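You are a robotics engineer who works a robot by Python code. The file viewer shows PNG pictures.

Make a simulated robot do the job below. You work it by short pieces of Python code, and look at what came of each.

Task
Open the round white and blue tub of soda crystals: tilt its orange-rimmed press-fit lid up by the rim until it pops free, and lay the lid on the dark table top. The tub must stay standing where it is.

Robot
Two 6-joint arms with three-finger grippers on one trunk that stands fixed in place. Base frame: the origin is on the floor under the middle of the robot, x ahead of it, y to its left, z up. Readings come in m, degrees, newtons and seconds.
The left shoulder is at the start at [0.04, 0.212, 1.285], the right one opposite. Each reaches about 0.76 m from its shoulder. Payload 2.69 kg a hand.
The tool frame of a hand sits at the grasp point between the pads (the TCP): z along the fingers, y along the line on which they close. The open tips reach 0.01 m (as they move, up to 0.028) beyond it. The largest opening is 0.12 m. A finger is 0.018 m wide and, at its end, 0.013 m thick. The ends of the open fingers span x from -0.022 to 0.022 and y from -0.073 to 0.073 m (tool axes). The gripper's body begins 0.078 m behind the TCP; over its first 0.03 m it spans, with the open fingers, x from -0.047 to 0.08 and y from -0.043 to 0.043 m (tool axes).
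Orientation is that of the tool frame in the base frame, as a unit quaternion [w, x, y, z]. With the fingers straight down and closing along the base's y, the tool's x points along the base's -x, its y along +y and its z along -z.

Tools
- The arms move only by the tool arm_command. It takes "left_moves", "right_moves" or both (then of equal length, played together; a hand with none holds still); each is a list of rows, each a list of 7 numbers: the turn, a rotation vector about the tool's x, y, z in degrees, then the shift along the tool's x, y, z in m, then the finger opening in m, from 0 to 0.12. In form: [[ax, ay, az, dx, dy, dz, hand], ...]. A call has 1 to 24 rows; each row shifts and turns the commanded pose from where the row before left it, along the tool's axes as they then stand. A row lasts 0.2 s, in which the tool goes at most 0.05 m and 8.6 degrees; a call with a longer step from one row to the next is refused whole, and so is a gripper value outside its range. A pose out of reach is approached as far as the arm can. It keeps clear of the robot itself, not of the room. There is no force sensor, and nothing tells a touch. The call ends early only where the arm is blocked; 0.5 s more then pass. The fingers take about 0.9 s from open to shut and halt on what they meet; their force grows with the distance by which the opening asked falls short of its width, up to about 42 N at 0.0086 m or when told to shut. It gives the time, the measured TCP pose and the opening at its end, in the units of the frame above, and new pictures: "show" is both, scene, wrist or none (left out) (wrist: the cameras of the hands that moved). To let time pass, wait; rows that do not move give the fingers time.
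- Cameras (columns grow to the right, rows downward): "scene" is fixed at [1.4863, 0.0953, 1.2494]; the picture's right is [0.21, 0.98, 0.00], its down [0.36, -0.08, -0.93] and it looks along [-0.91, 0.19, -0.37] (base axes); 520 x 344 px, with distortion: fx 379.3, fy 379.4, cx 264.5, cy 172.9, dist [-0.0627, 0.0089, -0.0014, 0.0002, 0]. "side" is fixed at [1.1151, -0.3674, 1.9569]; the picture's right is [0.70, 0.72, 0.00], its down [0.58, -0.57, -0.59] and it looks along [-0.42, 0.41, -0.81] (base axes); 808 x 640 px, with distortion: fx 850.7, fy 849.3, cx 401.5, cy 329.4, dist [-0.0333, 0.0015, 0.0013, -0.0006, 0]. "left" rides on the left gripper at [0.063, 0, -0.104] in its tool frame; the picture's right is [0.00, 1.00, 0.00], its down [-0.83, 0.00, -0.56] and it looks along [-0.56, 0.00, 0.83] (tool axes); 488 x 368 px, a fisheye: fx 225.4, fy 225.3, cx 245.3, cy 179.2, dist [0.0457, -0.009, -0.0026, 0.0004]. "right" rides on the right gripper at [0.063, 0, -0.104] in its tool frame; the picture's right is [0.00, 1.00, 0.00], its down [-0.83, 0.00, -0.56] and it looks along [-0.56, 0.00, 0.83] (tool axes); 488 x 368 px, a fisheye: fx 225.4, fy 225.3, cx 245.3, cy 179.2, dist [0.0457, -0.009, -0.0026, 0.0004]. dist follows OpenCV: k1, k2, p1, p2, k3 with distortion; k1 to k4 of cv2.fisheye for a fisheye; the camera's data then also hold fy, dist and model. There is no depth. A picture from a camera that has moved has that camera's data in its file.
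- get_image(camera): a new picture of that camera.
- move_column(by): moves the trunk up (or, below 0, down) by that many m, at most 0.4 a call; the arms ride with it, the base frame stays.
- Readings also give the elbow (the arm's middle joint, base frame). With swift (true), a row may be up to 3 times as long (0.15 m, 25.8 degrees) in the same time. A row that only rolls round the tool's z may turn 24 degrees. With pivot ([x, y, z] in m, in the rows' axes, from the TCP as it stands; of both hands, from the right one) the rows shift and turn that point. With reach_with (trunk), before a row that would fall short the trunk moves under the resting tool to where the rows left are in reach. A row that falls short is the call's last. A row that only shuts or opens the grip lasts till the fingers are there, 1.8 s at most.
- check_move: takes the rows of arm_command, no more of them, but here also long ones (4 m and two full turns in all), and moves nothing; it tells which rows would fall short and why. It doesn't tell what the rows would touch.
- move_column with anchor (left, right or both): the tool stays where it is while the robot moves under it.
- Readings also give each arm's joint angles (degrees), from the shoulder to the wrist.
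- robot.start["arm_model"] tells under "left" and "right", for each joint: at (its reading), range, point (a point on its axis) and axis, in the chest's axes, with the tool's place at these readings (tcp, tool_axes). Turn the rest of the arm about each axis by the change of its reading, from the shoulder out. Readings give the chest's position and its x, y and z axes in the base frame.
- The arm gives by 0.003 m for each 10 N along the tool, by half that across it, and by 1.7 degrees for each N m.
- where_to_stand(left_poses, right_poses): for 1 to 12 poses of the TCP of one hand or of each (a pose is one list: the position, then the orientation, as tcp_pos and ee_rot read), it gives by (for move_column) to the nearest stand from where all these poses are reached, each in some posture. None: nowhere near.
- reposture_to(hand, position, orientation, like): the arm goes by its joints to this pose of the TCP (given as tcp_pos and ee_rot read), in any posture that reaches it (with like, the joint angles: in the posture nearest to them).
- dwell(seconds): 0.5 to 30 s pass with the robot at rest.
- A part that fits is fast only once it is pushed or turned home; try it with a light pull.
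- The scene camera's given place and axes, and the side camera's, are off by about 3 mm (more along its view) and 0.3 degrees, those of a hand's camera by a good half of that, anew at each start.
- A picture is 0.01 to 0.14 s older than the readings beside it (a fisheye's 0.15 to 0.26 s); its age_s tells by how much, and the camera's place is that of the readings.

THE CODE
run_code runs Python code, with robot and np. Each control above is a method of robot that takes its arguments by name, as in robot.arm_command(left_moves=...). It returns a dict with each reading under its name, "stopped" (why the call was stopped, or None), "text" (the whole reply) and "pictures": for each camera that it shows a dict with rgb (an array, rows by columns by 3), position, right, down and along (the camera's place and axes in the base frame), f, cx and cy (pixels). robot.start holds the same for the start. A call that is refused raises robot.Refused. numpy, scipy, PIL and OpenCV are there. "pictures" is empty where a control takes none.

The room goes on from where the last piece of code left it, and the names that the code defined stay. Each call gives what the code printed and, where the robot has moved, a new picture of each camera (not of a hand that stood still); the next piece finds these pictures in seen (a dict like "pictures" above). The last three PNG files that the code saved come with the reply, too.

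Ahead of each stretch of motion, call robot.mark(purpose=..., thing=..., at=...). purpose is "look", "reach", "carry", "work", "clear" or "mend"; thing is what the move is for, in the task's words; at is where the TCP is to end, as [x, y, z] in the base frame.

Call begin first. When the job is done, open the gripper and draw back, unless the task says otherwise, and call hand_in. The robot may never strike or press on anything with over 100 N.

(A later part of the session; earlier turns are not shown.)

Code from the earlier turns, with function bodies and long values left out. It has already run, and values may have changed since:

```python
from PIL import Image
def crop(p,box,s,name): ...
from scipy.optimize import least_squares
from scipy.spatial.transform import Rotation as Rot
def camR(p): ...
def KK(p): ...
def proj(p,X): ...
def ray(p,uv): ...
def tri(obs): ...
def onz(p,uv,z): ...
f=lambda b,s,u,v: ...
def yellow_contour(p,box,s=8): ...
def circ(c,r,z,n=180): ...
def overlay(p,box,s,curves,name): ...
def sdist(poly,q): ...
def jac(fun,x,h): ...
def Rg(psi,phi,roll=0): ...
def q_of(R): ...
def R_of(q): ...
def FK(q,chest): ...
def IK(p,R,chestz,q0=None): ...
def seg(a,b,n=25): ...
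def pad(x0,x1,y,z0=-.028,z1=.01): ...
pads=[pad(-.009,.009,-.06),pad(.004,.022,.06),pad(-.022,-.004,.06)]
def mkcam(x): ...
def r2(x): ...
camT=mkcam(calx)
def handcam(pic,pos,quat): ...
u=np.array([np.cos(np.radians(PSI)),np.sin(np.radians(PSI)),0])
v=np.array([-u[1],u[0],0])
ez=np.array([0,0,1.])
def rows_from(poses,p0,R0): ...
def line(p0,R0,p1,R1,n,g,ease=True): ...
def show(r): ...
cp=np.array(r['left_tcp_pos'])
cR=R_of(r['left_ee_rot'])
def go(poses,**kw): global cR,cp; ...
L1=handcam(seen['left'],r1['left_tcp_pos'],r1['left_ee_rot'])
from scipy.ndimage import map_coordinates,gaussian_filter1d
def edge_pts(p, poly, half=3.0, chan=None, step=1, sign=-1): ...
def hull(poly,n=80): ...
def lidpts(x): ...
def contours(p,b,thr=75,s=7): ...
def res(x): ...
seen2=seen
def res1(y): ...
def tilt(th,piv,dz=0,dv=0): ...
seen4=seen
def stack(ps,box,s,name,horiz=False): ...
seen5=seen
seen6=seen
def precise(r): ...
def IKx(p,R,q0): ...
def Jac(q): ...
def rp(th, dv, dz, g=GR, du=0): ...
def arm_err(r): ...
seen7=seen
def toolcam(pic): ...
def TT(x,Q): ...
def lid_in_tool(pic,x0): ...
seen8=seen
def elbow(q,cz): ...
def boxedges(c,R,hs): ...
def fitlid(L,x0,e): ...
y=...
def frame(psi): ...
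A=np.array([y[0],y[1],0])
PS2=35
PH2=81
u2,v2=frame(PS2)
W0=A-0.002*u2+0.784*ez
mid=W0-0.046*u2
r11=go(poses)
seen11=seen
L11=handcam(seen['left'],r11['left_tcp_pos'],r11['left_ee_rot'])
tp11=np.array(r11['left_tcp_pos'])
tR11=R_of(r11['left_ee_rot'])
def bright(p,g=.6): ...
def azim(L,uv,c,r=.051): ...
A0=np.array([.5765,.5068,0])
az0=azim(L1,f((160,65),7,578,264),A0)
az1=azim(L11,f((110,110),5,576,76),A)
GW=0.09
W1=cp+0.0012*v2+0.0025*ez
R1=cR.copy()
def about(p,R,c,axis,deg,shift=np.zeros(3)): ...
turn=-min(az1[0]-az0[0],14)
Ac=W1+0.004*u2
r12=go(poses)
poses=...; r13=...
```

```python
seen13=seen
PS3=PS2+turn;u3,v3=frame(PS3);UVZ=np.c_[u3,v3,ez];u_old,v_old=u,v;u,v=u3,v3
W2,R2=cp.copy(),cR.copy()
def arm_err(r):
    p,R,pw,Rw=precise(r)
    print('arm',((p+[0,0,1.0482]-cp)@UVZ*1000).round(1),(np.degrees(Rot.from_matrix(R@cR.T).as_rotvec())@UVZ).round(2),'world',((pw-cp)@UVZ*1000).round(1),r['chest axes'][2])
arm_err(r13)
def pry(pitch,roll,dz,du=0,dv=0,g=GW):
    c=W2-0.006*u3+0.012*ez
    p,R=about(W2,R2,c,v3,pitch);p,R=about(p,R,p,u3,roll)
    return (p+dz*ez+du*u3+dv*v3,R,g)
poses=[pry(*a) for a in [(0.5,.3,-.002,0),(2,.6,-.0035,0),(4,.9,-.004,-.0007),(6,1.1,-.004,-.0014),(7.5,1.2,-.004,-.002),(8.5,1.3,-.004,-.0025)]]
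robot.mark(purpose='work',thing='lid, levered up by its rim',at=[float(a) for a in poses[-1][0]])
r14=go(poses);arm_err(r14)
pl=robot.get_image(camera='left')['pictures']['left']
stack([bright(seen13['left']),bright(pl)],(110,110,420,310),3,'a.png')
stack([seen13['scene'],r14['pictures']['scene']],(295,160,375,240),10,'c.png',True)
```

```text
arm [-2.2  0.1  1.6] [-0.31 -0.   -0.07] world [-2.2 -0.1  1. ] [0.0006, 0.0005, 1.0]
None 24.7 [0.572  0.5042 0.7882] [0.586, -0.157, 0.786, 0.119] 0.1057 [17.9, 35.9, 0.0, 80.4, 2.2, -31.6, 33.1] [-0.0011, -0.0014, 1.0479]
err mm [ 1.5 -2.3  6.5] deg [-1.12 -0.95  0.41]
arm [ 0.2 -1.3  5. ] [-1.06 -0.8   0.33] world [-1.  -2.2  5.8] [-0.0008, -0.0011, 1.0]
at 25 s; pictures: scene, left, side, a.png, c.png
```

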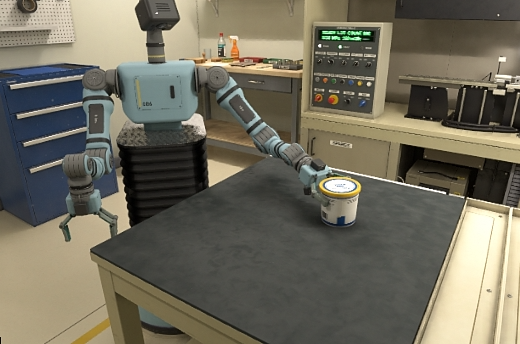

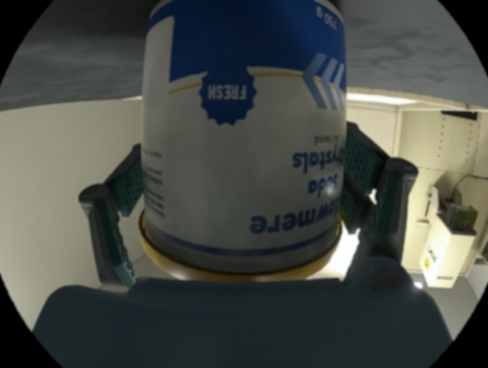

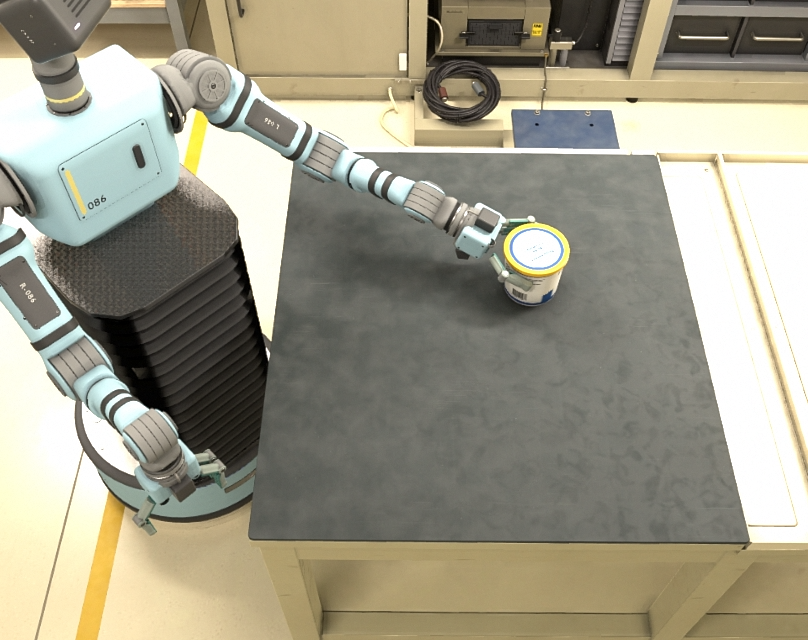

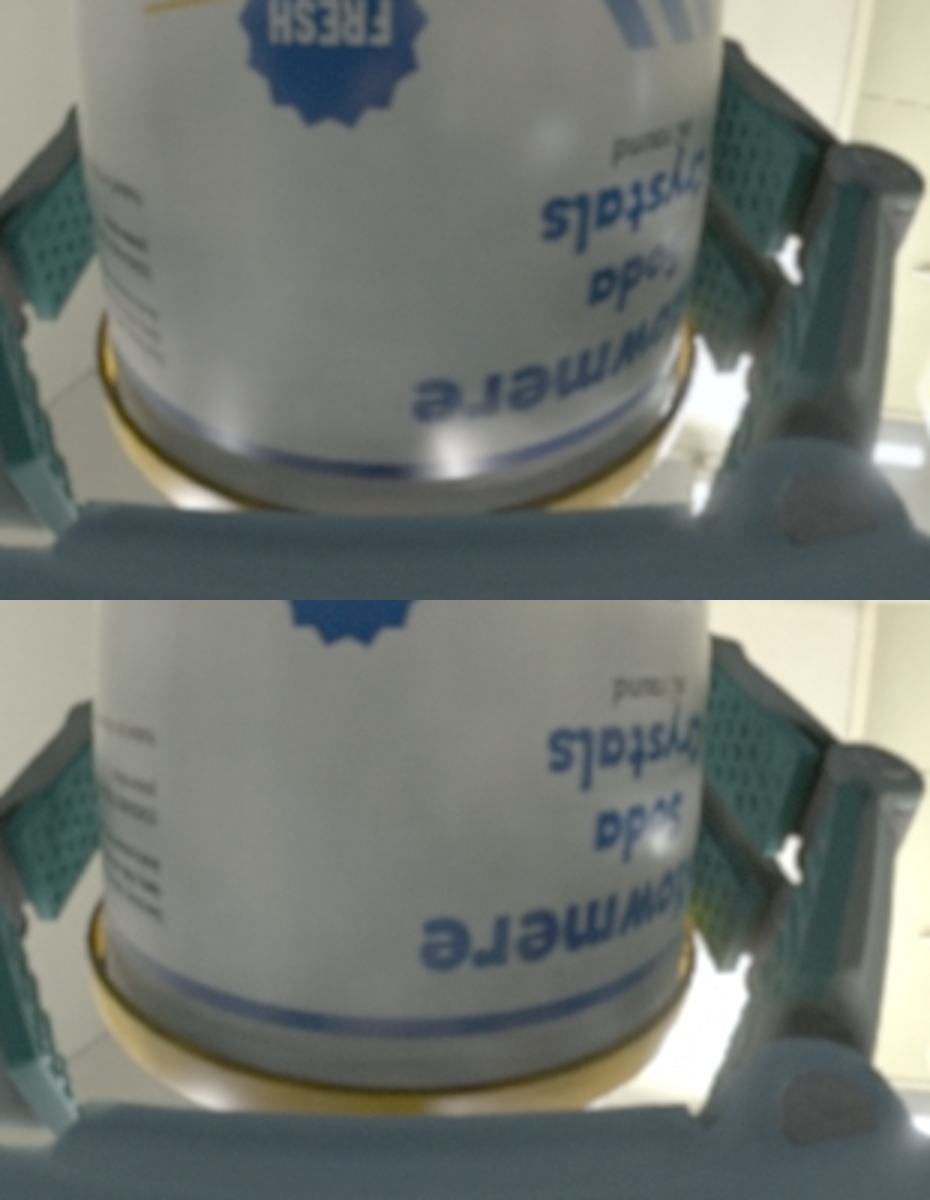

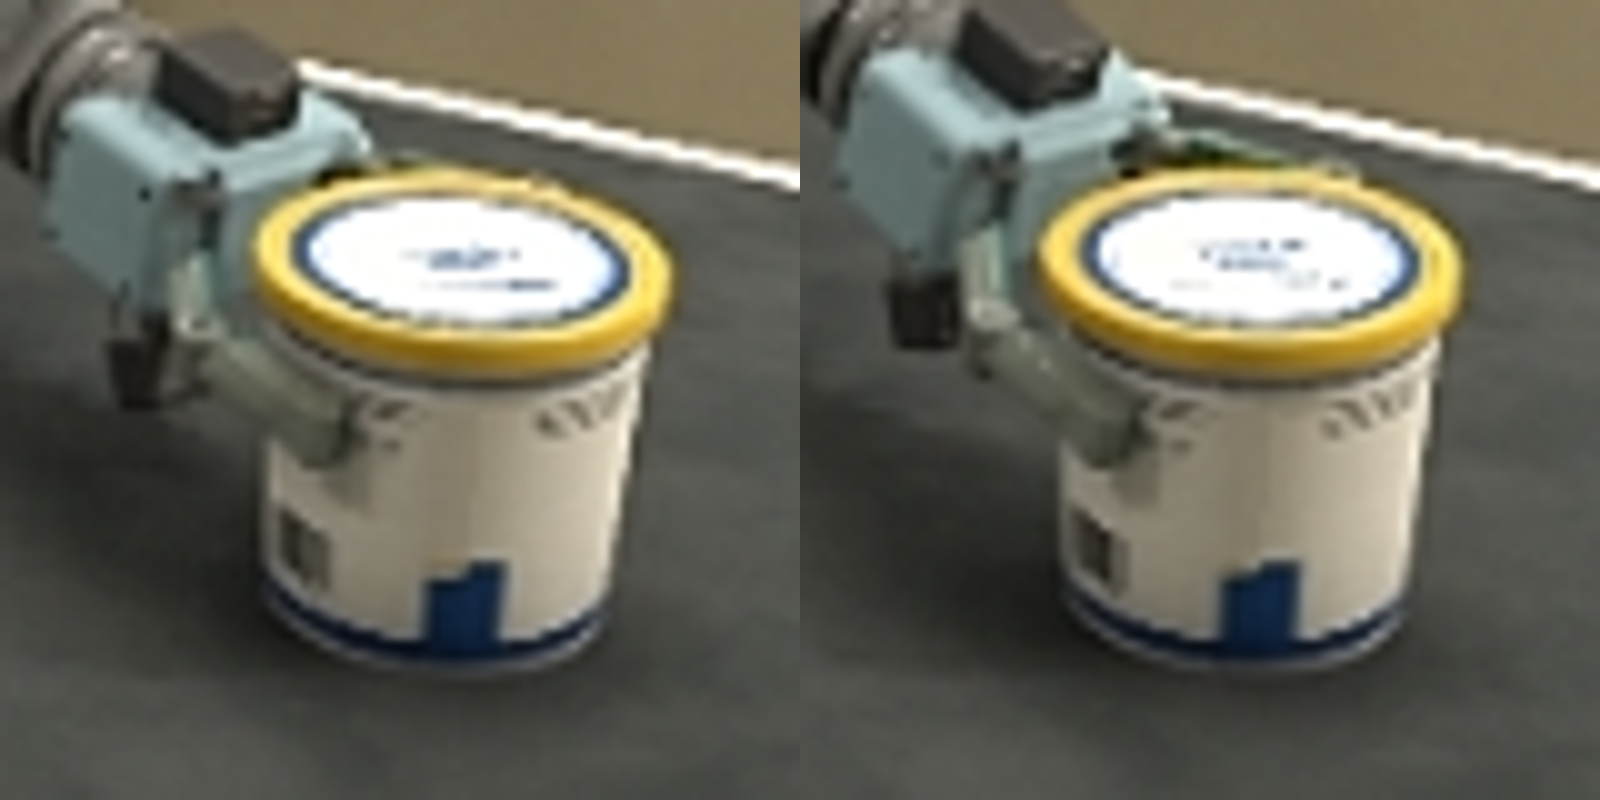

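```python
seen14=seen
def ridge(p,poly,half,fn):
    im=fn(p['rgb'].astype(float));out=[]
    for i in range(1,len(poly)-1):
        t=poly[i+1]-poly[i-1];n=np.array([t[1],-t[0]]);n/=np.linalg.norm(n)
        s=np.linspace(-half,half,81);q=poly[i]+s[:,None]*n
        pr=gaussian_filter1d(map_coordinates(im,[q[:,1],q[:,0]],order=3),2);j=pr.argmax()
        if 2<j<78 and q[j][1]<276: out.append(q[j])
    return np.array(out)
def arc(c,r,z,a0=110,a1=295,n=60):
    a=np.radians(np.linspace(a0,a1,n));return np.c_[c[0]+r*np.cos(a),c[1]+r*np.sin(a),np.full(n,z)]
def cyl_hit(L,uv,c,r):
    return np.array([azim(L,q,c,r) for q in uv])
from scipy.spatial import cKDTree
def fitring(L,e,r,x0,tiltfree=True):
    def fn(x):
        Q=Rot.from_rotvec(np.radians(x[3])*u3+np.radians(x[4])*v3).as_matrix()
        X=circ([0,0],r,0,720)@Q.T+x[:3]
        return np.r_[sdist(proj(L,X),e),x[3:]*(0.05 if tiltfree else 50)]
    o=least_squares(fn,x0,jac=lambda x:jac(fn,x,[2e-4]*3+[.2]*2),x_scale=[2e-4]*3+[.2]*2,loss='cauchy',f_scale=.3);return o.x,np.median(abs(o.fun))
def rings(pic,r,c0=(.575,.507)):
    p,R,pw,Rw=precise(r);L=handcam(pic,r['left_tcp_pos'],r['left_ee_rot']);res={}
    for name,rad,z0,fn in (('blue',.0533,.8045,lambda im:(im[...,2]-im[...,0])/(im.sum(2)+20)),('skirt',.0571,.811,lambda im:-im[...,2])):
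        x=np.array([c0[0],c0[1],z0,0,0])
        for half in (5,3,2):
            a0,a1=(135,270) if name=='blue' else (125,280)
            e=ridge(L,proj(L,arc(x,rad,x[2],a0,a1)),half,fn);x,m=fitring(L,e,rad,x,False)
        res[name]=(x,e);print(name,x.round(4),round(m,2),len(e))
    return L,res
for s,r,n in ((seen11,r11,None),(seen13,r13,'a.png'),(seen14,r14,'b.png')):
    L,res=rings(s['left'],r,(.565,.507) if r is r11 else (.575,.507))
    if n:
        tp_=np.array(r['left_tcp_pos']);R_=R_of(r['left_ee_rot'])
        overlay(bright(L),(120,150,390,300),5,[circ(res['blue'][0],.0533,res['blue'][0][2]),circ(res['skirt'][0],.0571,res['skirt'][0][2])],n)
stack([bright(seen13['left']),bright(seen14['left'])],(315,180,375,260),12,'c.png',True)
```

```text
blue [ 5.631e-01  5.066e-01  8.038e-01 -1.000e-04 -0.000e+00] 0.17 49
skirt [5.647e-01 5.076e-01 8.123e-01 1.000e-04 1.000e-04] 0.14 37
blue [ 5.731e-01  5.085e-01  8.061e-01  1.000e-04 -1.000e-04] 0.17 49
skirt [5.742e-01 5.088e-01 8.135e-01 6.000e-04 0.000e+00] 0.22 42
blue [5.746e-01 5.065e-01 8.059e-01 2.000e-04 0.000e+00] 0.41 51
skirt [5.740e-01 5.061e-01 8.120e-01 6.000e-04 1.000e-04] 0.47 48
at 25 s; pictures: a.png, b.png, c.png
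```

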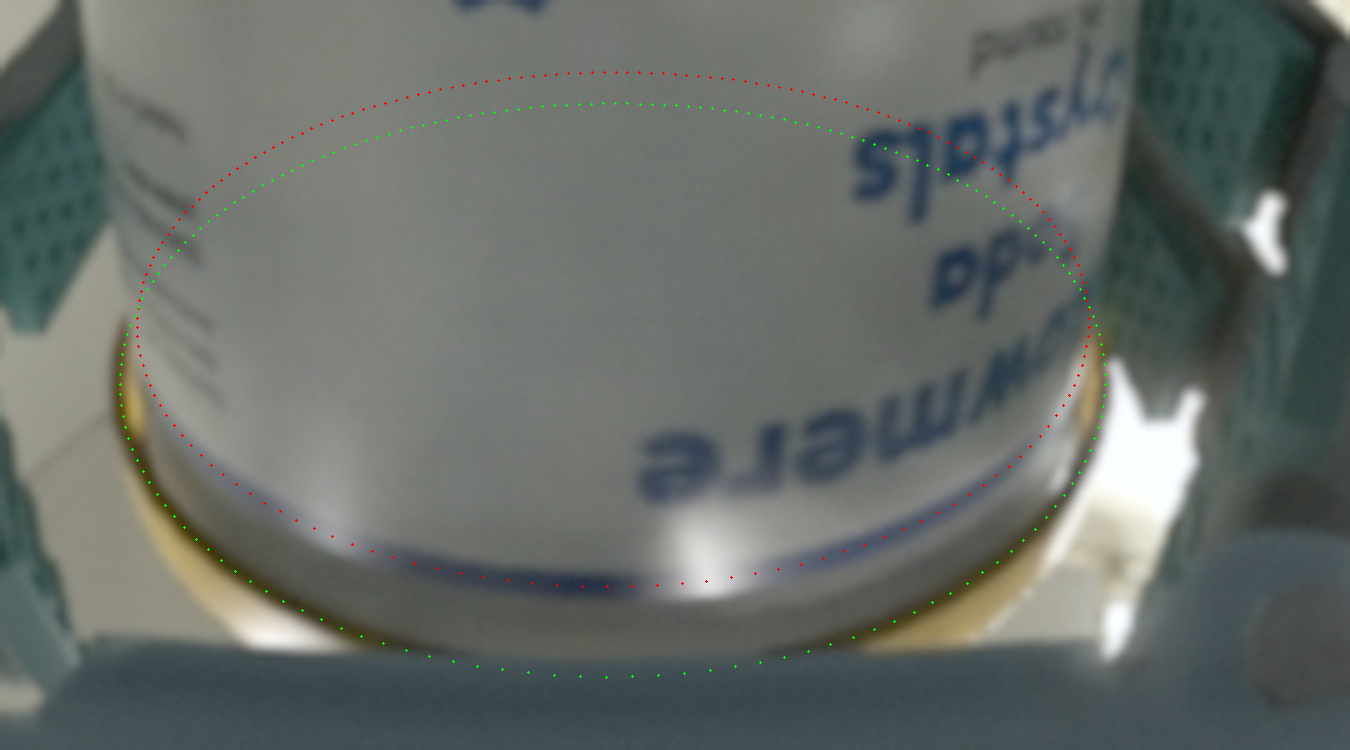

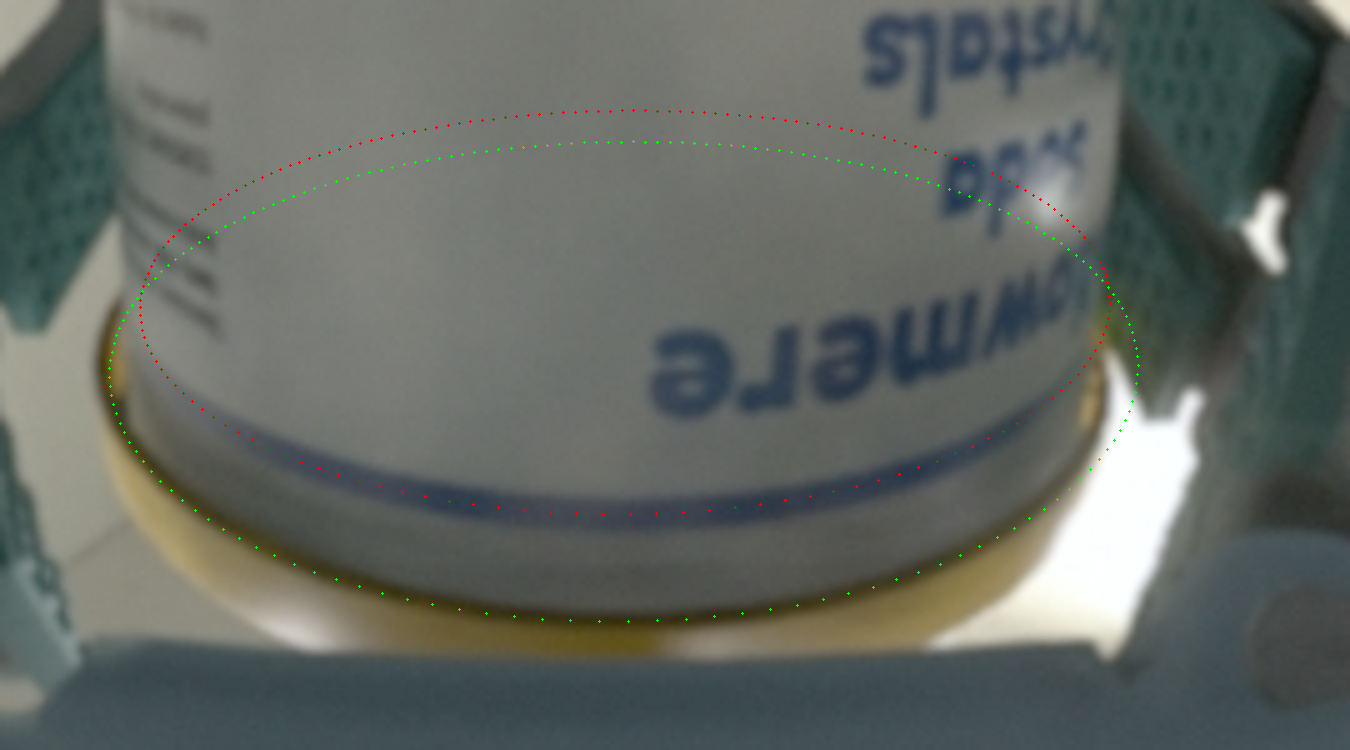

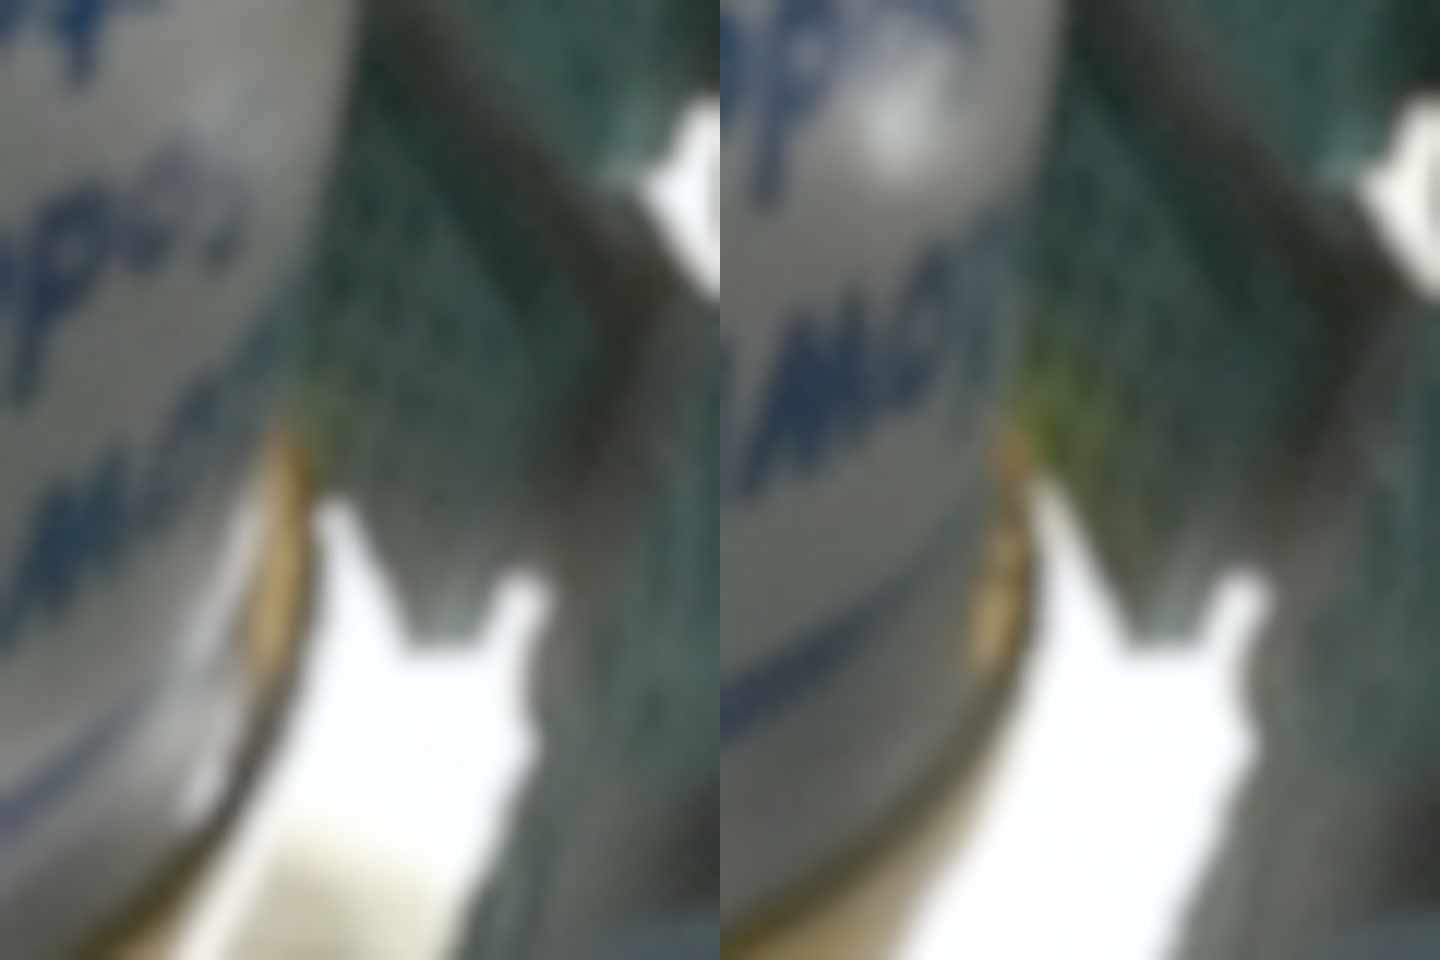

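```python
def rad_at(z): return .0535-(.807-z)*(.0535-.0495)/(.807-.709)
def tubM(x):
    return Rot.from_rotvec(np.radians(x[3])*u3+np.radians(x[4])*v3).as_matrix()@Rot.from_rotvec([0,0,np.radians(x[5])]).as_matrix()
AZ=np.radians(np.arange(140,285,.5));ZZ=np.arange(.808,.735,-.0004)
def surf(x,AZ=AZ,ZZ=ZZ,rf=rad_at):
    a,z=np.meshgrid(AZ,ZZ);r=rf(z)
    Q=np.c_[(r*np.cos(a)).ravel(),(r*np.sin(a)).ravel(),(z-.79).ravel()]
    return Q@tubM(x).T+np.array([x[0],x[1],.79+x[2]]),a.shape
def unwrap(L,x,**k):
    X,sh=surf(x,**k);q=proj(L,X)
    return np.stack([map_coordinates(L['rgb'][...,c].astype(float),[q[:,1],q[:,0]],order=1).reshape(sh) for c in range(3)],-1)
from scipy.ndimage import gaussian_filter
def feat(im,s):
    g=np.log(im[...,0]+10);return gaussian_filter(g,s)-gaussian_filter(g,14)
xr=np.array([.5649,.5072,0,0,0,0]);ref=unwrap(L11,xr)
def tubpose(pic,r,x0):
    L=handcam(pic,r['left_tcp_pos'],r['left_ee_rot']);x=np.array(x0,float);hh=[2e-4]*3+[.2]*3
    for s in (5,2.5,1.2):
        fr=feat(ref,s);fn=lambda x:(feat(unwrap(L,x),s)-fr)[3:-3,12:-12].ravel()
        o=least_squares(fn,x,jac=lambda x:jac(fn,x,hh),x_scale=hh,loss='soft_l1',f_scale=.05,max_nfev=25);x=o.x
    return L,x,np.std(o.fun)
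def skirt_view(L,x):
    return unwrap(L,x,AZ=np.radians(np.arange(115,290,.2)),ZZ=np.arange(.826,.796,-.0001),rf=lambda z:.0571+0*z)
outs=[]
for pic,r,x0 in ((seen11['left'],r11,xr),(seen13['left'],r13,[.575,.508,0,0,0,-12]),(seen14['left'],r14,[.574,.505,0,0,0,-12])):
    L,x,sd=tubpose(pic,r,x0);print(x.round(4),round(sd,3))
    im=(255*(skirt_view(L,x)/255)**.6).astype(np.uint8);im[150,::6]=(255,0,0);outs.append(im)
x14=x
Image.fromarray(np.concatenate(outs,0)).save('a.png')
```

```text
[0.5649 0.5072 0.     0.     0.     0.    ] 0.0
[ 5.7440e-01  5.0860e-01  1.8000e-03  3.3310e-01 -3.8700e-02 -1.2531e+01] 0.12
[ 5.77200e-01  5.06700e-01  1.90000e-03  1.54190e+00 -4.42000e-02
 -1.24845e+01] 0.162
at 25 s; pictures: a.png
```

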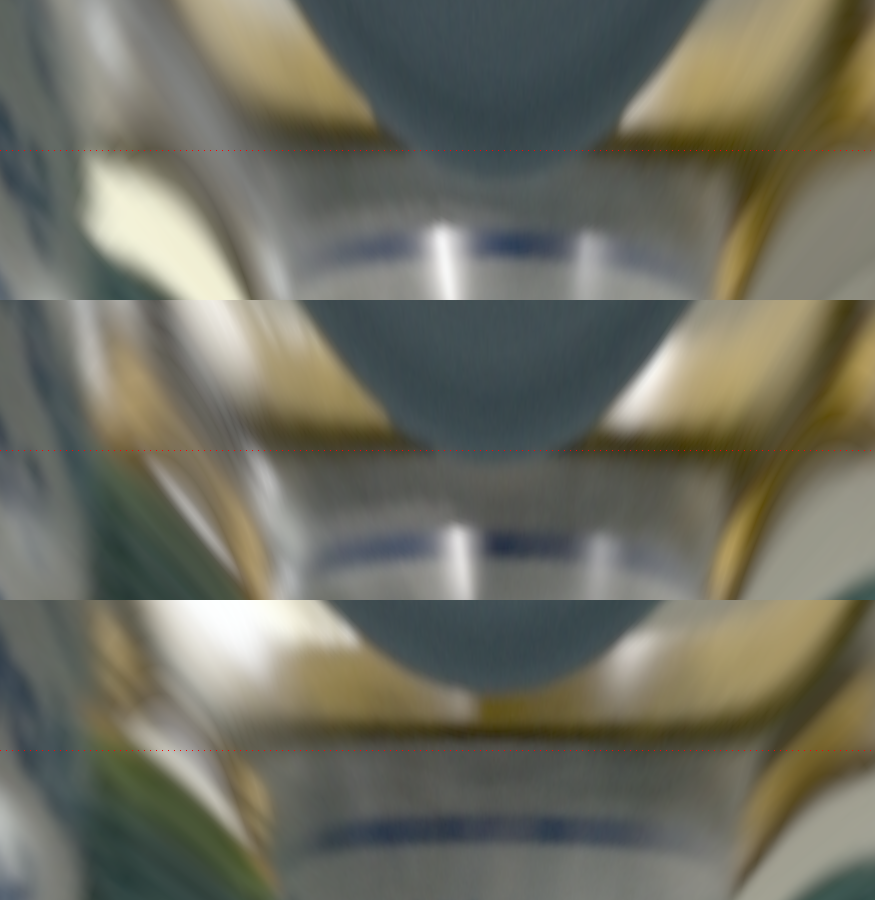

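```python
poses=[pry(*a) for a in [(9,1.1,-.0058,-.0028,.001),(10.3,1.0,-.007,-.0032,.002),(12,.9,-.0075,-.0038,.003),(13.7,.8,-.0078,-.0044,.0038),(15,.8,-.008,-.005,.0045)]]
robot.mark(purpose='work',thing='lid, levered up by its rim',at=[float(a) for a in poses[-1][0]])
r15=go(poses);arm_err(r15)
pl=robot.get_image(camera='left')['pictures']['left']
L15,x15,sd=tubpose(pl,r15,x14);print(x15.round(4),sd)
stack([bright(seen14['left']),bright(pl)],(110,110,420,310),3,'a.png')
stack([bright(seen14['left']),bright(pl)],(315,180,375,260),12,'b.png',True)
stack([seen14['scene'],r15['pictures']['scene']],(295,160,375,240),10,'c.png',True)
```

```text
None 26.0 [0.5675 0.5038 0.7857] [0.545, -0.168, 0.815, 0.101] 0.1052 [19.5, 37.7, 0.0, 81.5, 11.2, -39.1, 27.8] [-0.0004, -0.0014, 1.0473]
err mm [ 1.2 -5.5  8.3] deg [-1.86 -1.34  0.29]
arm [ 1.6 -3.2  7.1] [-1.92 -1.24  0.31] world [ 1.2 -4.3  7.6] [-0.0008, -0.0019, 1.0]
[ 5.75700e-01  5.07400e-01 -2.00000e-04 -1.47300e-01  1.41050e+00
 -1.19833e+01] 0.16097794699560272
at 26 s; pictures: scene, left, side, a.png, b.png, c.png
```

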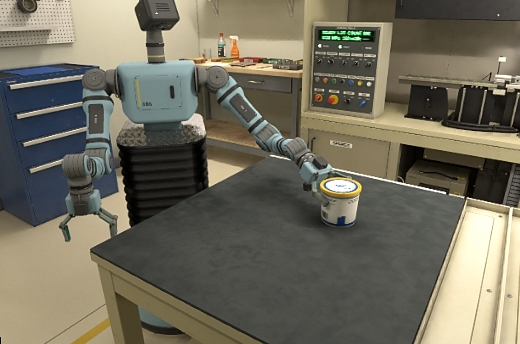

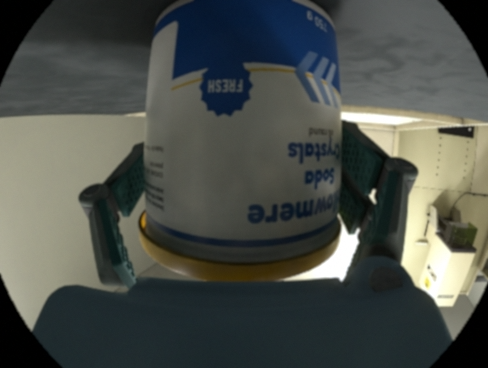

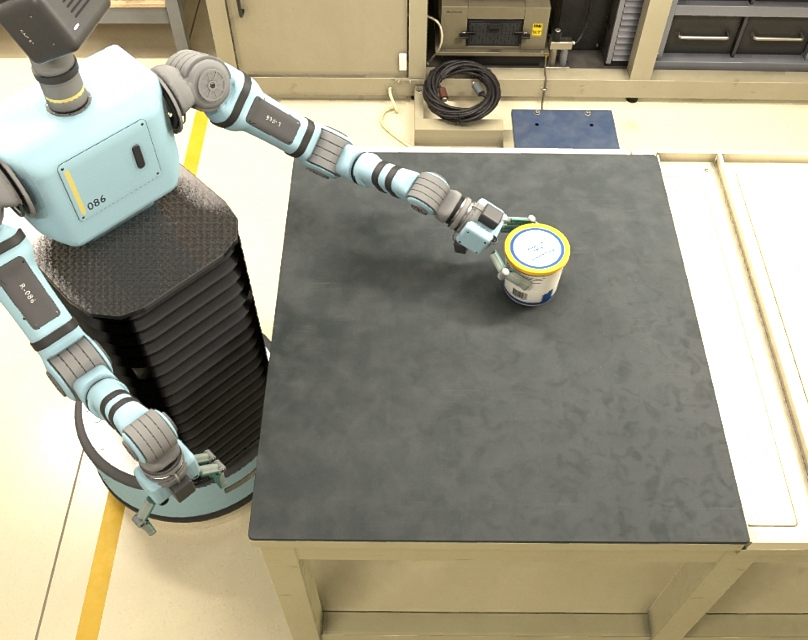

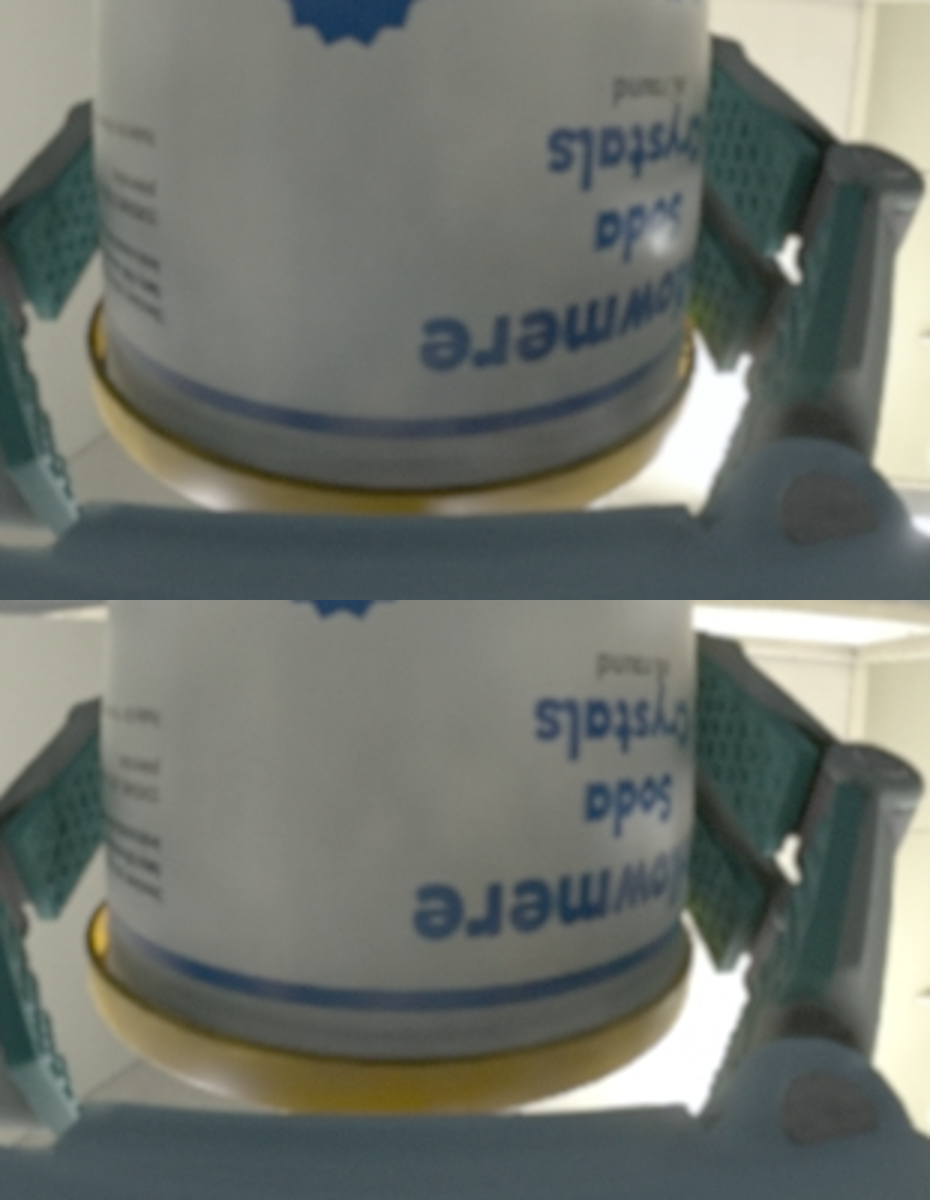

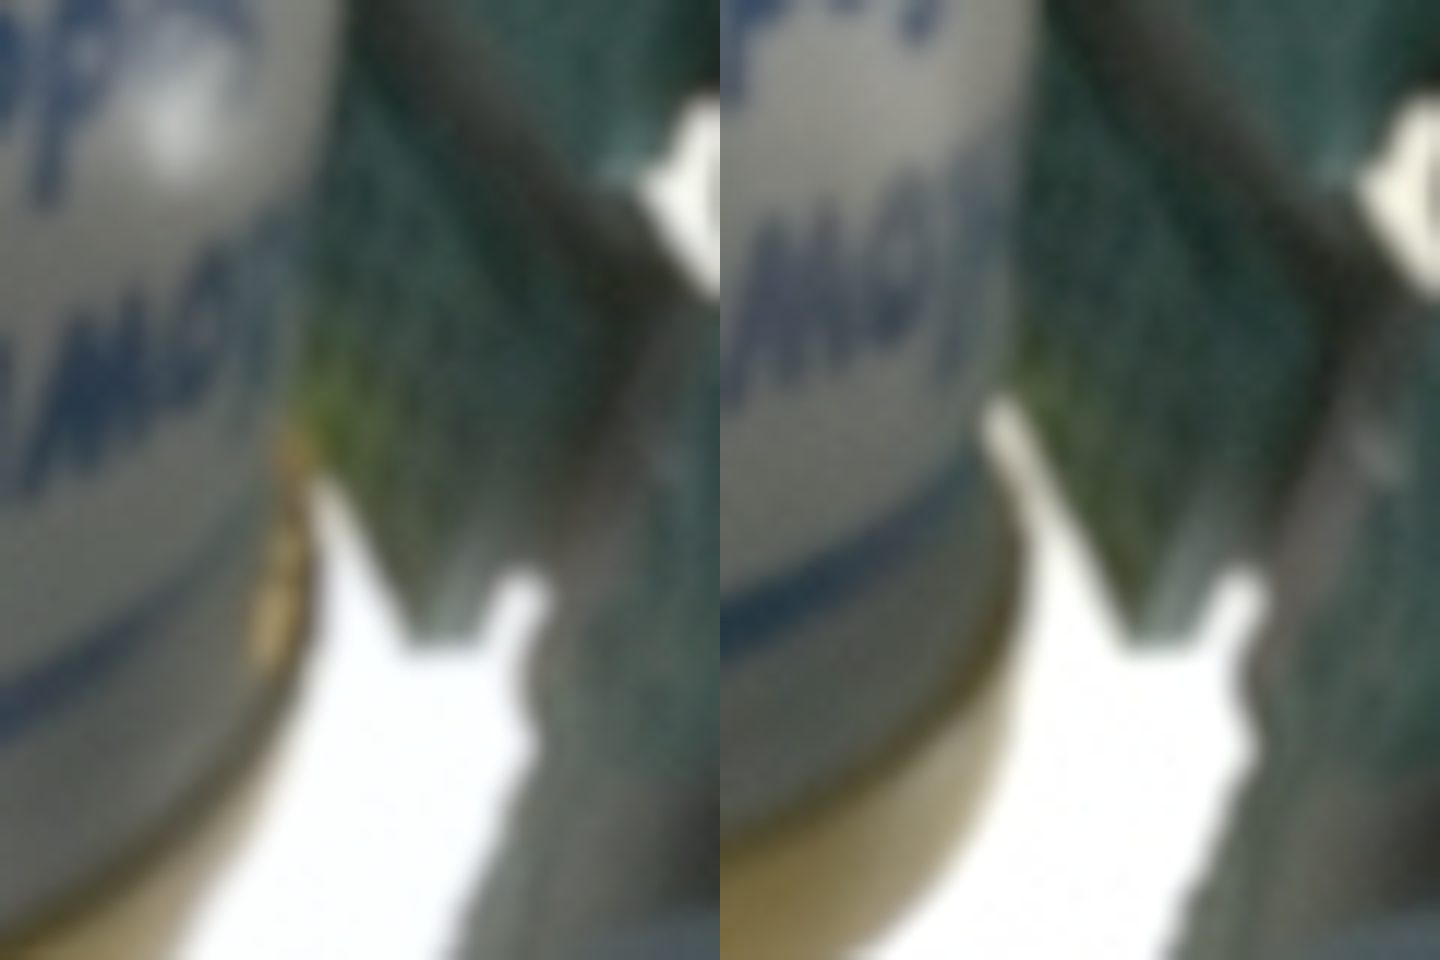

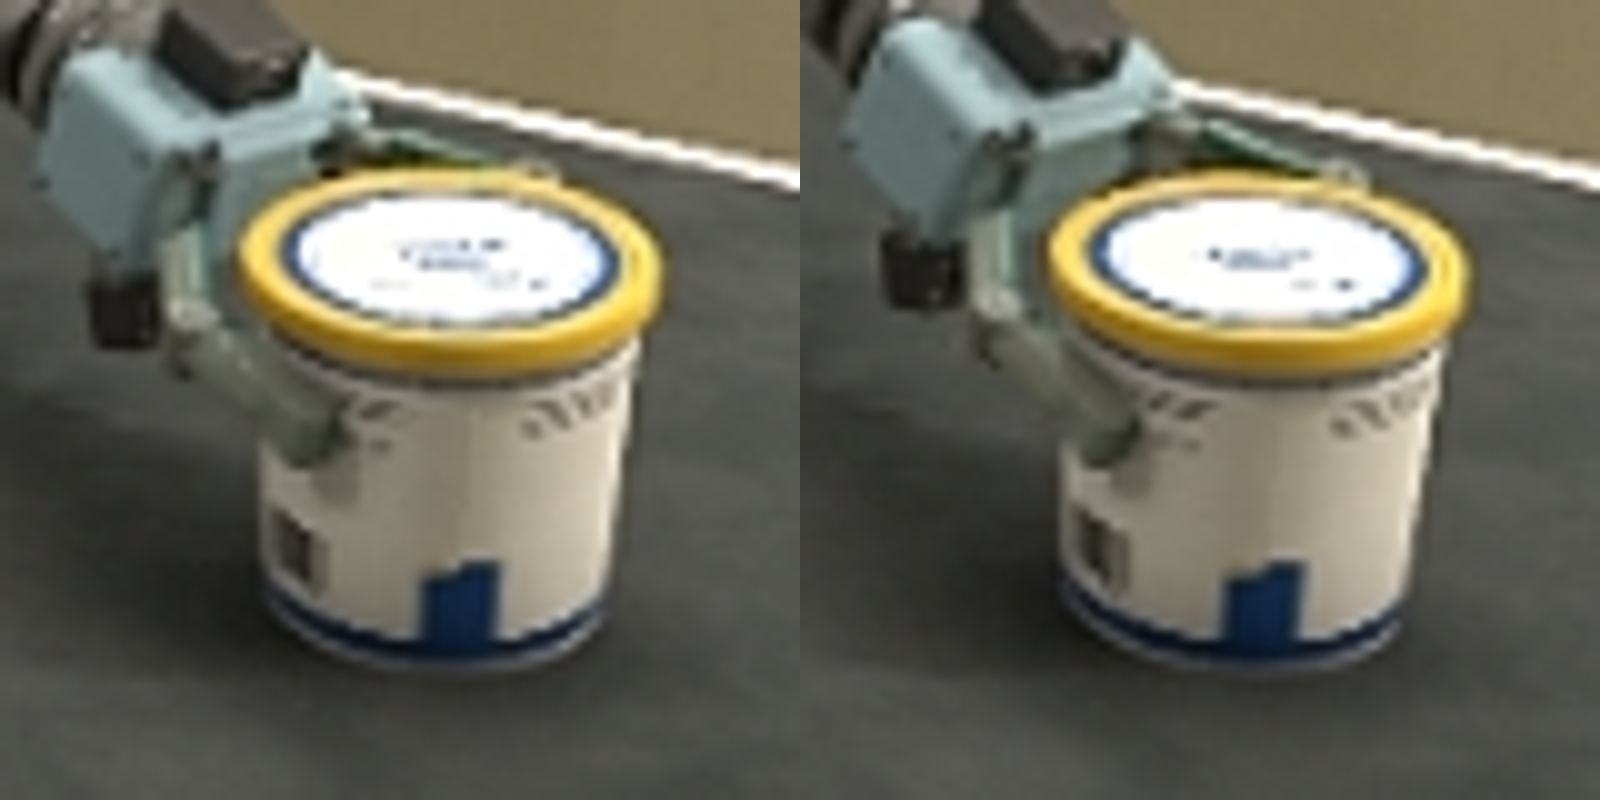

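```python
seen15=seen
def bp(uv,xx):
    d=ray(toolcam(seen15['left']),uv)[0];t=(xx-camT['position'][0])/d[0];return camT['position']+t*d
c1=bp(f((315,180),12,1125-720,650),-.022);c2=bp(f((315,180),12,1015-720,410),-.022)
print('pad top edge',c1.round(4),c2.round(4))
ed=np.array([c1+(c2-c1)*t for t in np.linspace(0,2,80)])
def lumedge(p,poly,half,sign):
    im=p['rgb'].astype(float);Y=im[...,2];out=[];c=np.array([240,170.])
    for i in range(1,len(poly)-1):
        t=poly[i+1]-poly[i-1];n=np.array([t[1],-t[0]]);n/=np.linalg.norm(n)
        if n@(poly[i]-c)<0:n=-n
        s=np.linspace(-half,half,61);q=poly[i]+s[:,None]*n
        g=sign*np.gradient(gaussian_filter1d(map_coordinates(Y,[q[:,1],q[:,0]],order=3),3));j=g.argmax()
        if 2<j<58 and q[j][1]<275: out.append(q[j])
    return np.array(out)
def fitall(pic,r,x0):
    L=handcam(pic,r['left_tcp_pos'],r['left_ee_rot']);x=np.array(x0,float)
    def W(x,Q): return Q@Rot.from_rotvec(np.radians(x[3])*u3+np.radians(x[4])*v3).as_matrix().T+x[:3]
    for half in (4,2.5,2):
        e1=ridge(L,proj(L,W(x,arc([0,0],.0571,0,150,262))),half,lambda im:-im[...,2])
        e2=ridge(L,proj(L,W(x,arc([0,0],.0533,-.0068,155,255))),half,lambda im:(im[...,2]-im[...,0])/(im.sum(2)+20))
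        hl=hull(proj(L,W(x,lidpts([0,0,.0578,.0092,.0092]))),200);hl=hl[(hl[:,1]>222)&(hl[:,1]<274)]
        e3=np.concatenate([lumedge(L,h_[np.argsort(h_[:,1])],half,1) for h_ in (hl[hl[:,0]<240],hl[hl[:,0]>240])])
        fn=lambda x:np.r_[sdist(proj(L,W(x,circ([0,0],.0571,0,360))),e1),sdist(proj(L,W(x,circ([0,0],.0533,-.0068,360))),e2),sdist(proj(L,W(x,lidpts([0,0,.0578,.0092,.0092]))),e3),(x[3:]-x0[3:])/.4]
        hh=[2e-4]*3+[.2]*2;o=least_squares(fn,x,jac=lambda x:jac(fn,x,hh),x_scale=hh,loss='cauchy',f_scale=.5);x=o.x
    tp_=np.array(r['left_tcp_pos']);R_=R_of(r['left_ee_rot']);sk=(W(x,circ([0,0],.0578,0,720))-tp_)@R_
    d=np.linalg.norm(sk[:,None]-ed[None],axis=2);i,j=np.unravel_index(d.argmin(),d.shape)
    print(x.round(4),np.median(abs(o.fun)).round(2),'centre in tool',((x[:3]-tp_)@R_).round(4),'skirt',sk[i].round(4),'pad',ed[j].round(4),'dist',d.min().round(4))
    return L,[W(x,circ([0,0],.0578,0)),W(x,circ([0,0],.0578,.0085)),W(x,circ([0,0],.0533,-.0068)),tp_+ed@R_.T]
for s,r,x0,n in ((seen13,r13,[.574,.5086,.8125,.3,0],'a'),(seen14,r14,[.5765,.5062,.8125,1.5,0],'b'),(seen15,r15,[.5755,.507,.8115,0,.7],'c')):
    L,cv=fitall(s['left'],r,np.array(x0));overlay(bright(L),(120,170,390,295),5,cv,n+'.png')
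```

```text
pad top edge [-0.022   0.0546 -0.0289] [-0.022   0.0545 -0.0135]
[0.5742 0.5088 0.811  0.3787 3.2345] 0.37 centre in tool [-0.0239 -0.0003 -0.0009] skirt [-0.0226  0.0543 -0.0199] pad [-0.022   0.0546 -0.0199] dist 0.0007
[0.5774 0.5055 0.8137 2.428  0.8466] 0.25 centre in tool [-0.026  -0.0009 -0.002 ] skirt [-0.023   0.0538 -0.0205] pad [-0.022   0.0546 -0.0203] dist 0.0013
[0.5764 0.5067 0.8129 0.4026 0.7147] 0.33 centre in tool [-0.0287 -0.0012 -0.0019] skirt [-0.023   0.0534 -0.0198] pad [-0.022   0.0546 -0.0199] dist 0.0015
at 26 s; pictures: a.png, b.png, c.png
```

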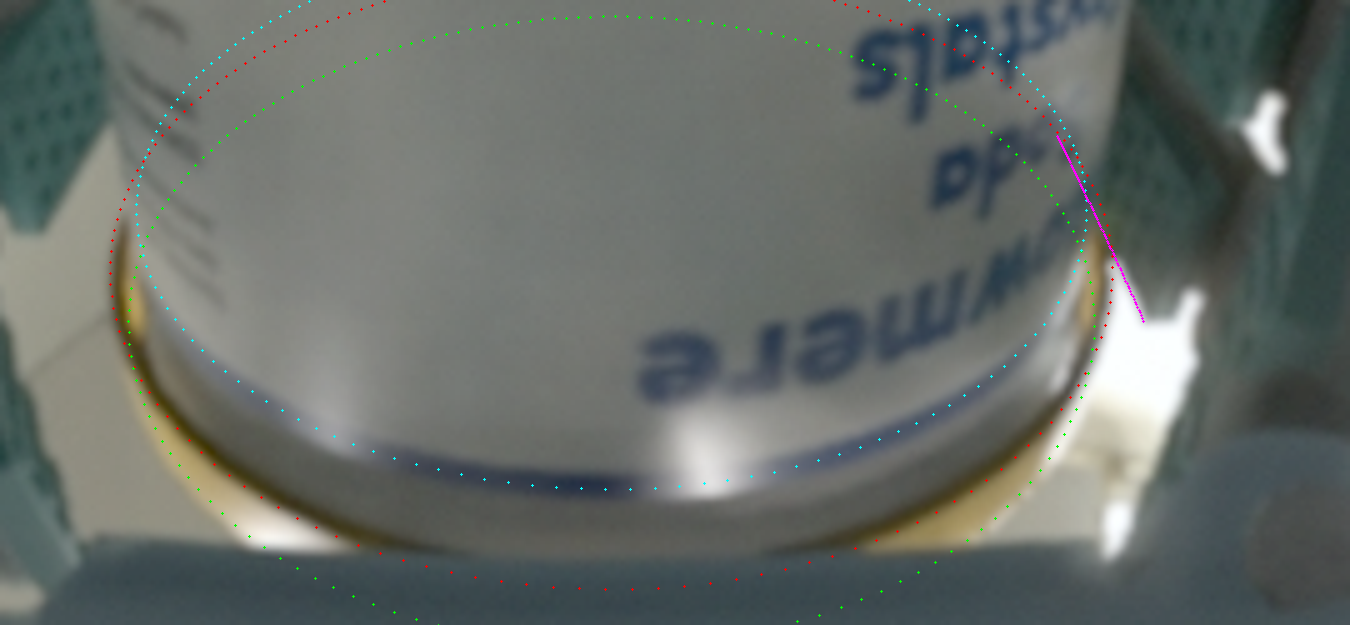

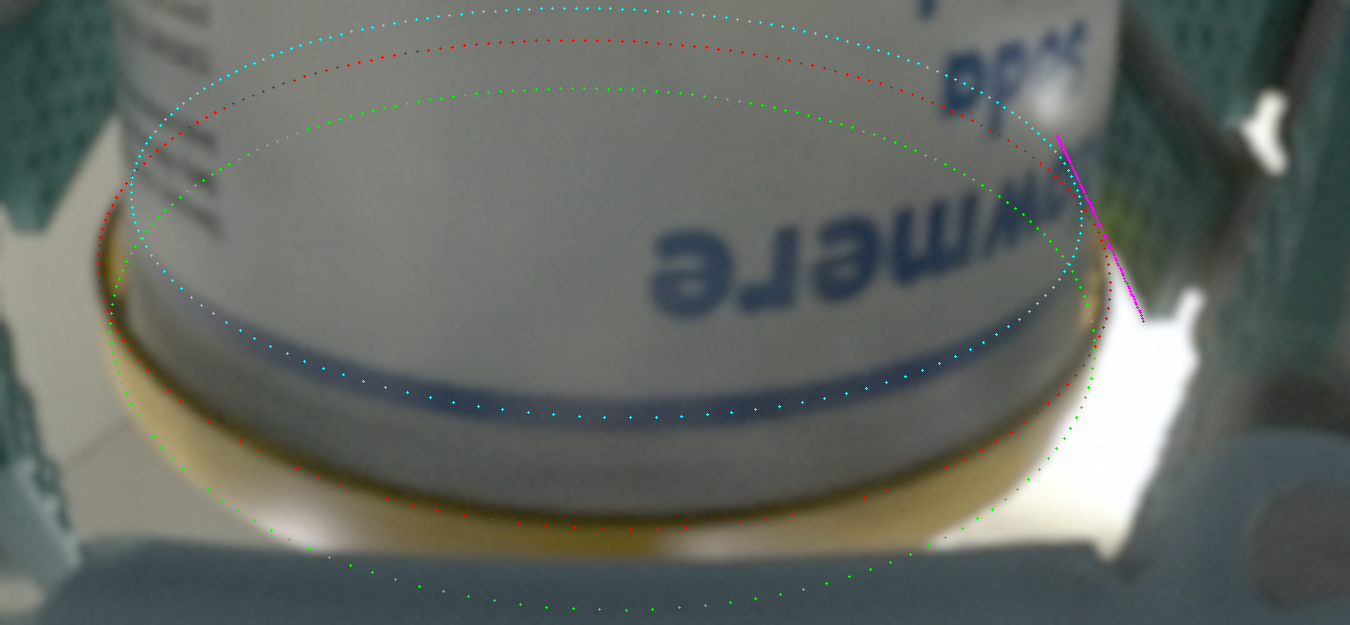

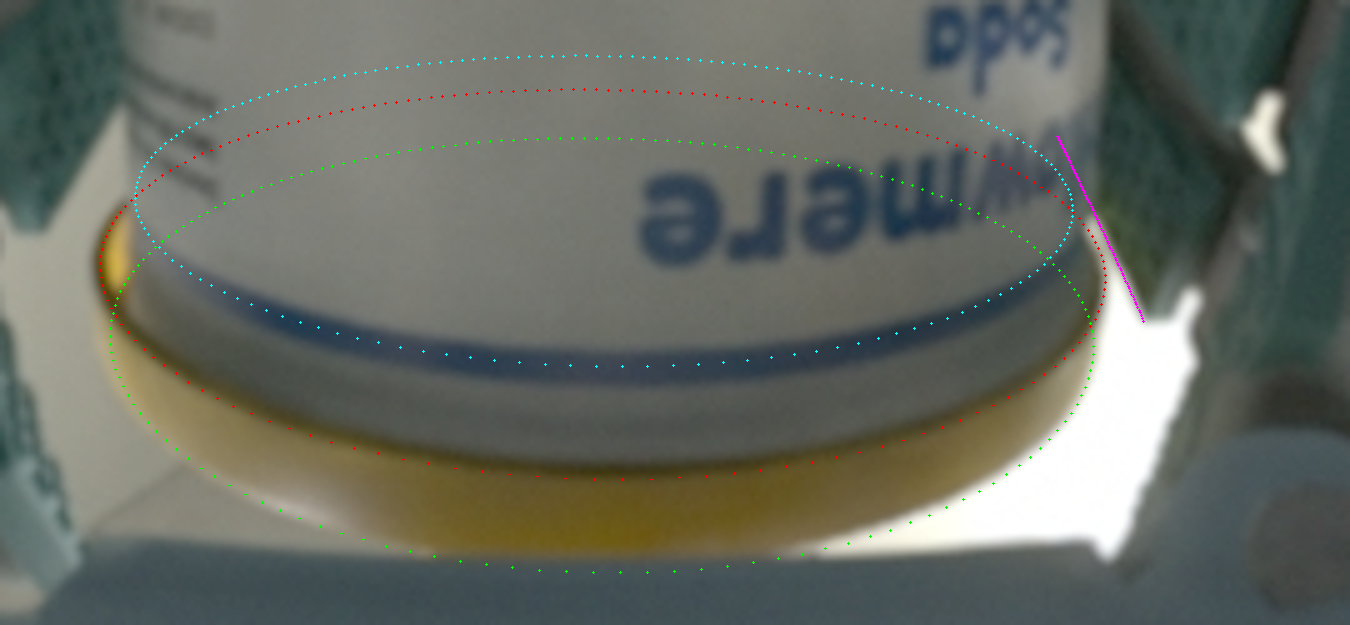

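```python
def Tl(x,Q): return TT(x,Q)
def unwrap_tool(pic,x,AZd=np.arange(115,246,.25),ZZ=np.arange(-.004,-.05,-.0001)):
    c=toolcam(pic);a,z=np.meshgrid(np.radians(AZd),ZZ);r=rad_at(z+.8155)
    q=proj(c,TT(x,np.c_[(r*np.cos(a)).ravel(),(r*np.sin(a)).ravel(),z.ravel()]))
    return np.stack([map_coordinates(c['rgb'][...,k].astype(float),[q[:,1],q[:,0]],order=3).reshape(a.shape) for k in range(3)],-1)
outs=[];prof={}
for k,s,x0 in [('2',seen2,[-1.5,0,-1.9,0,.2]),('4',seen4,[-1.4,.2,-2,0,.2]),('5',seen5,[-1.4,.2,-2,0,.2]),('6',seen6,[-1.3,0,-.8,.9,.3]),('7',seen7,[-1.3,.3,.5,2.5,.4]),('8',seen8,[-1.4,.4,1.5,1.6,.6])]:
    x=lid_in_tool(s['left'],x0)[0];U=unwrap_tool(s['left'],x);outs.append(np.clip(U[:200],0,255).astype(np.uint8))
    g=gaussian_filter(U[...,0],(2,8));zs=[]
    for col in (120,170,220,260,300,350,400):
        pr=g[60:160,col];j=np.gradient(pr)[pr.argmin():].argmax()+pr.argmin();zs.append((j+60)*.1)
    print(k,x,np.round(zs,1))
Image.fromarray(np.concatenate([np.concatenate(outs[:3],0),np.concatenate(outs[3:],0)],1)).save('a.png')
```

```text
2 [-1.51 -0.21 -1.86 -0.08  0.09] [15.9  9.7  9.3  9.3  9.3  9.8 15.9]
4 [-1.39  0.22 -2.02 -0.15  0.18] [15.9  9.6  9.3  9.4  9.3  9.8 15.9]
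5 [-1.44  0.23 -1.97 -0.11  0.24] [15.9  9.6  9.3  9.4  9.3  9.7 15.9]
6 [-1.26  0.05 -0.82  0.9   0.35] [15.9  9.5  9.2  9.3  9.3  9.7 15.9]
7 [-1.26  0.3   0.53  2.49  0.36] [15.9  9.4  9.2  9.2  9.2  9.6 15.9]
8 [-1.38  0.46  1.53  1.69  0.62] [15.9  9.3  9.2  9.3  9.2  9.5 15.9]
at 26 s; pictures: a.png
```

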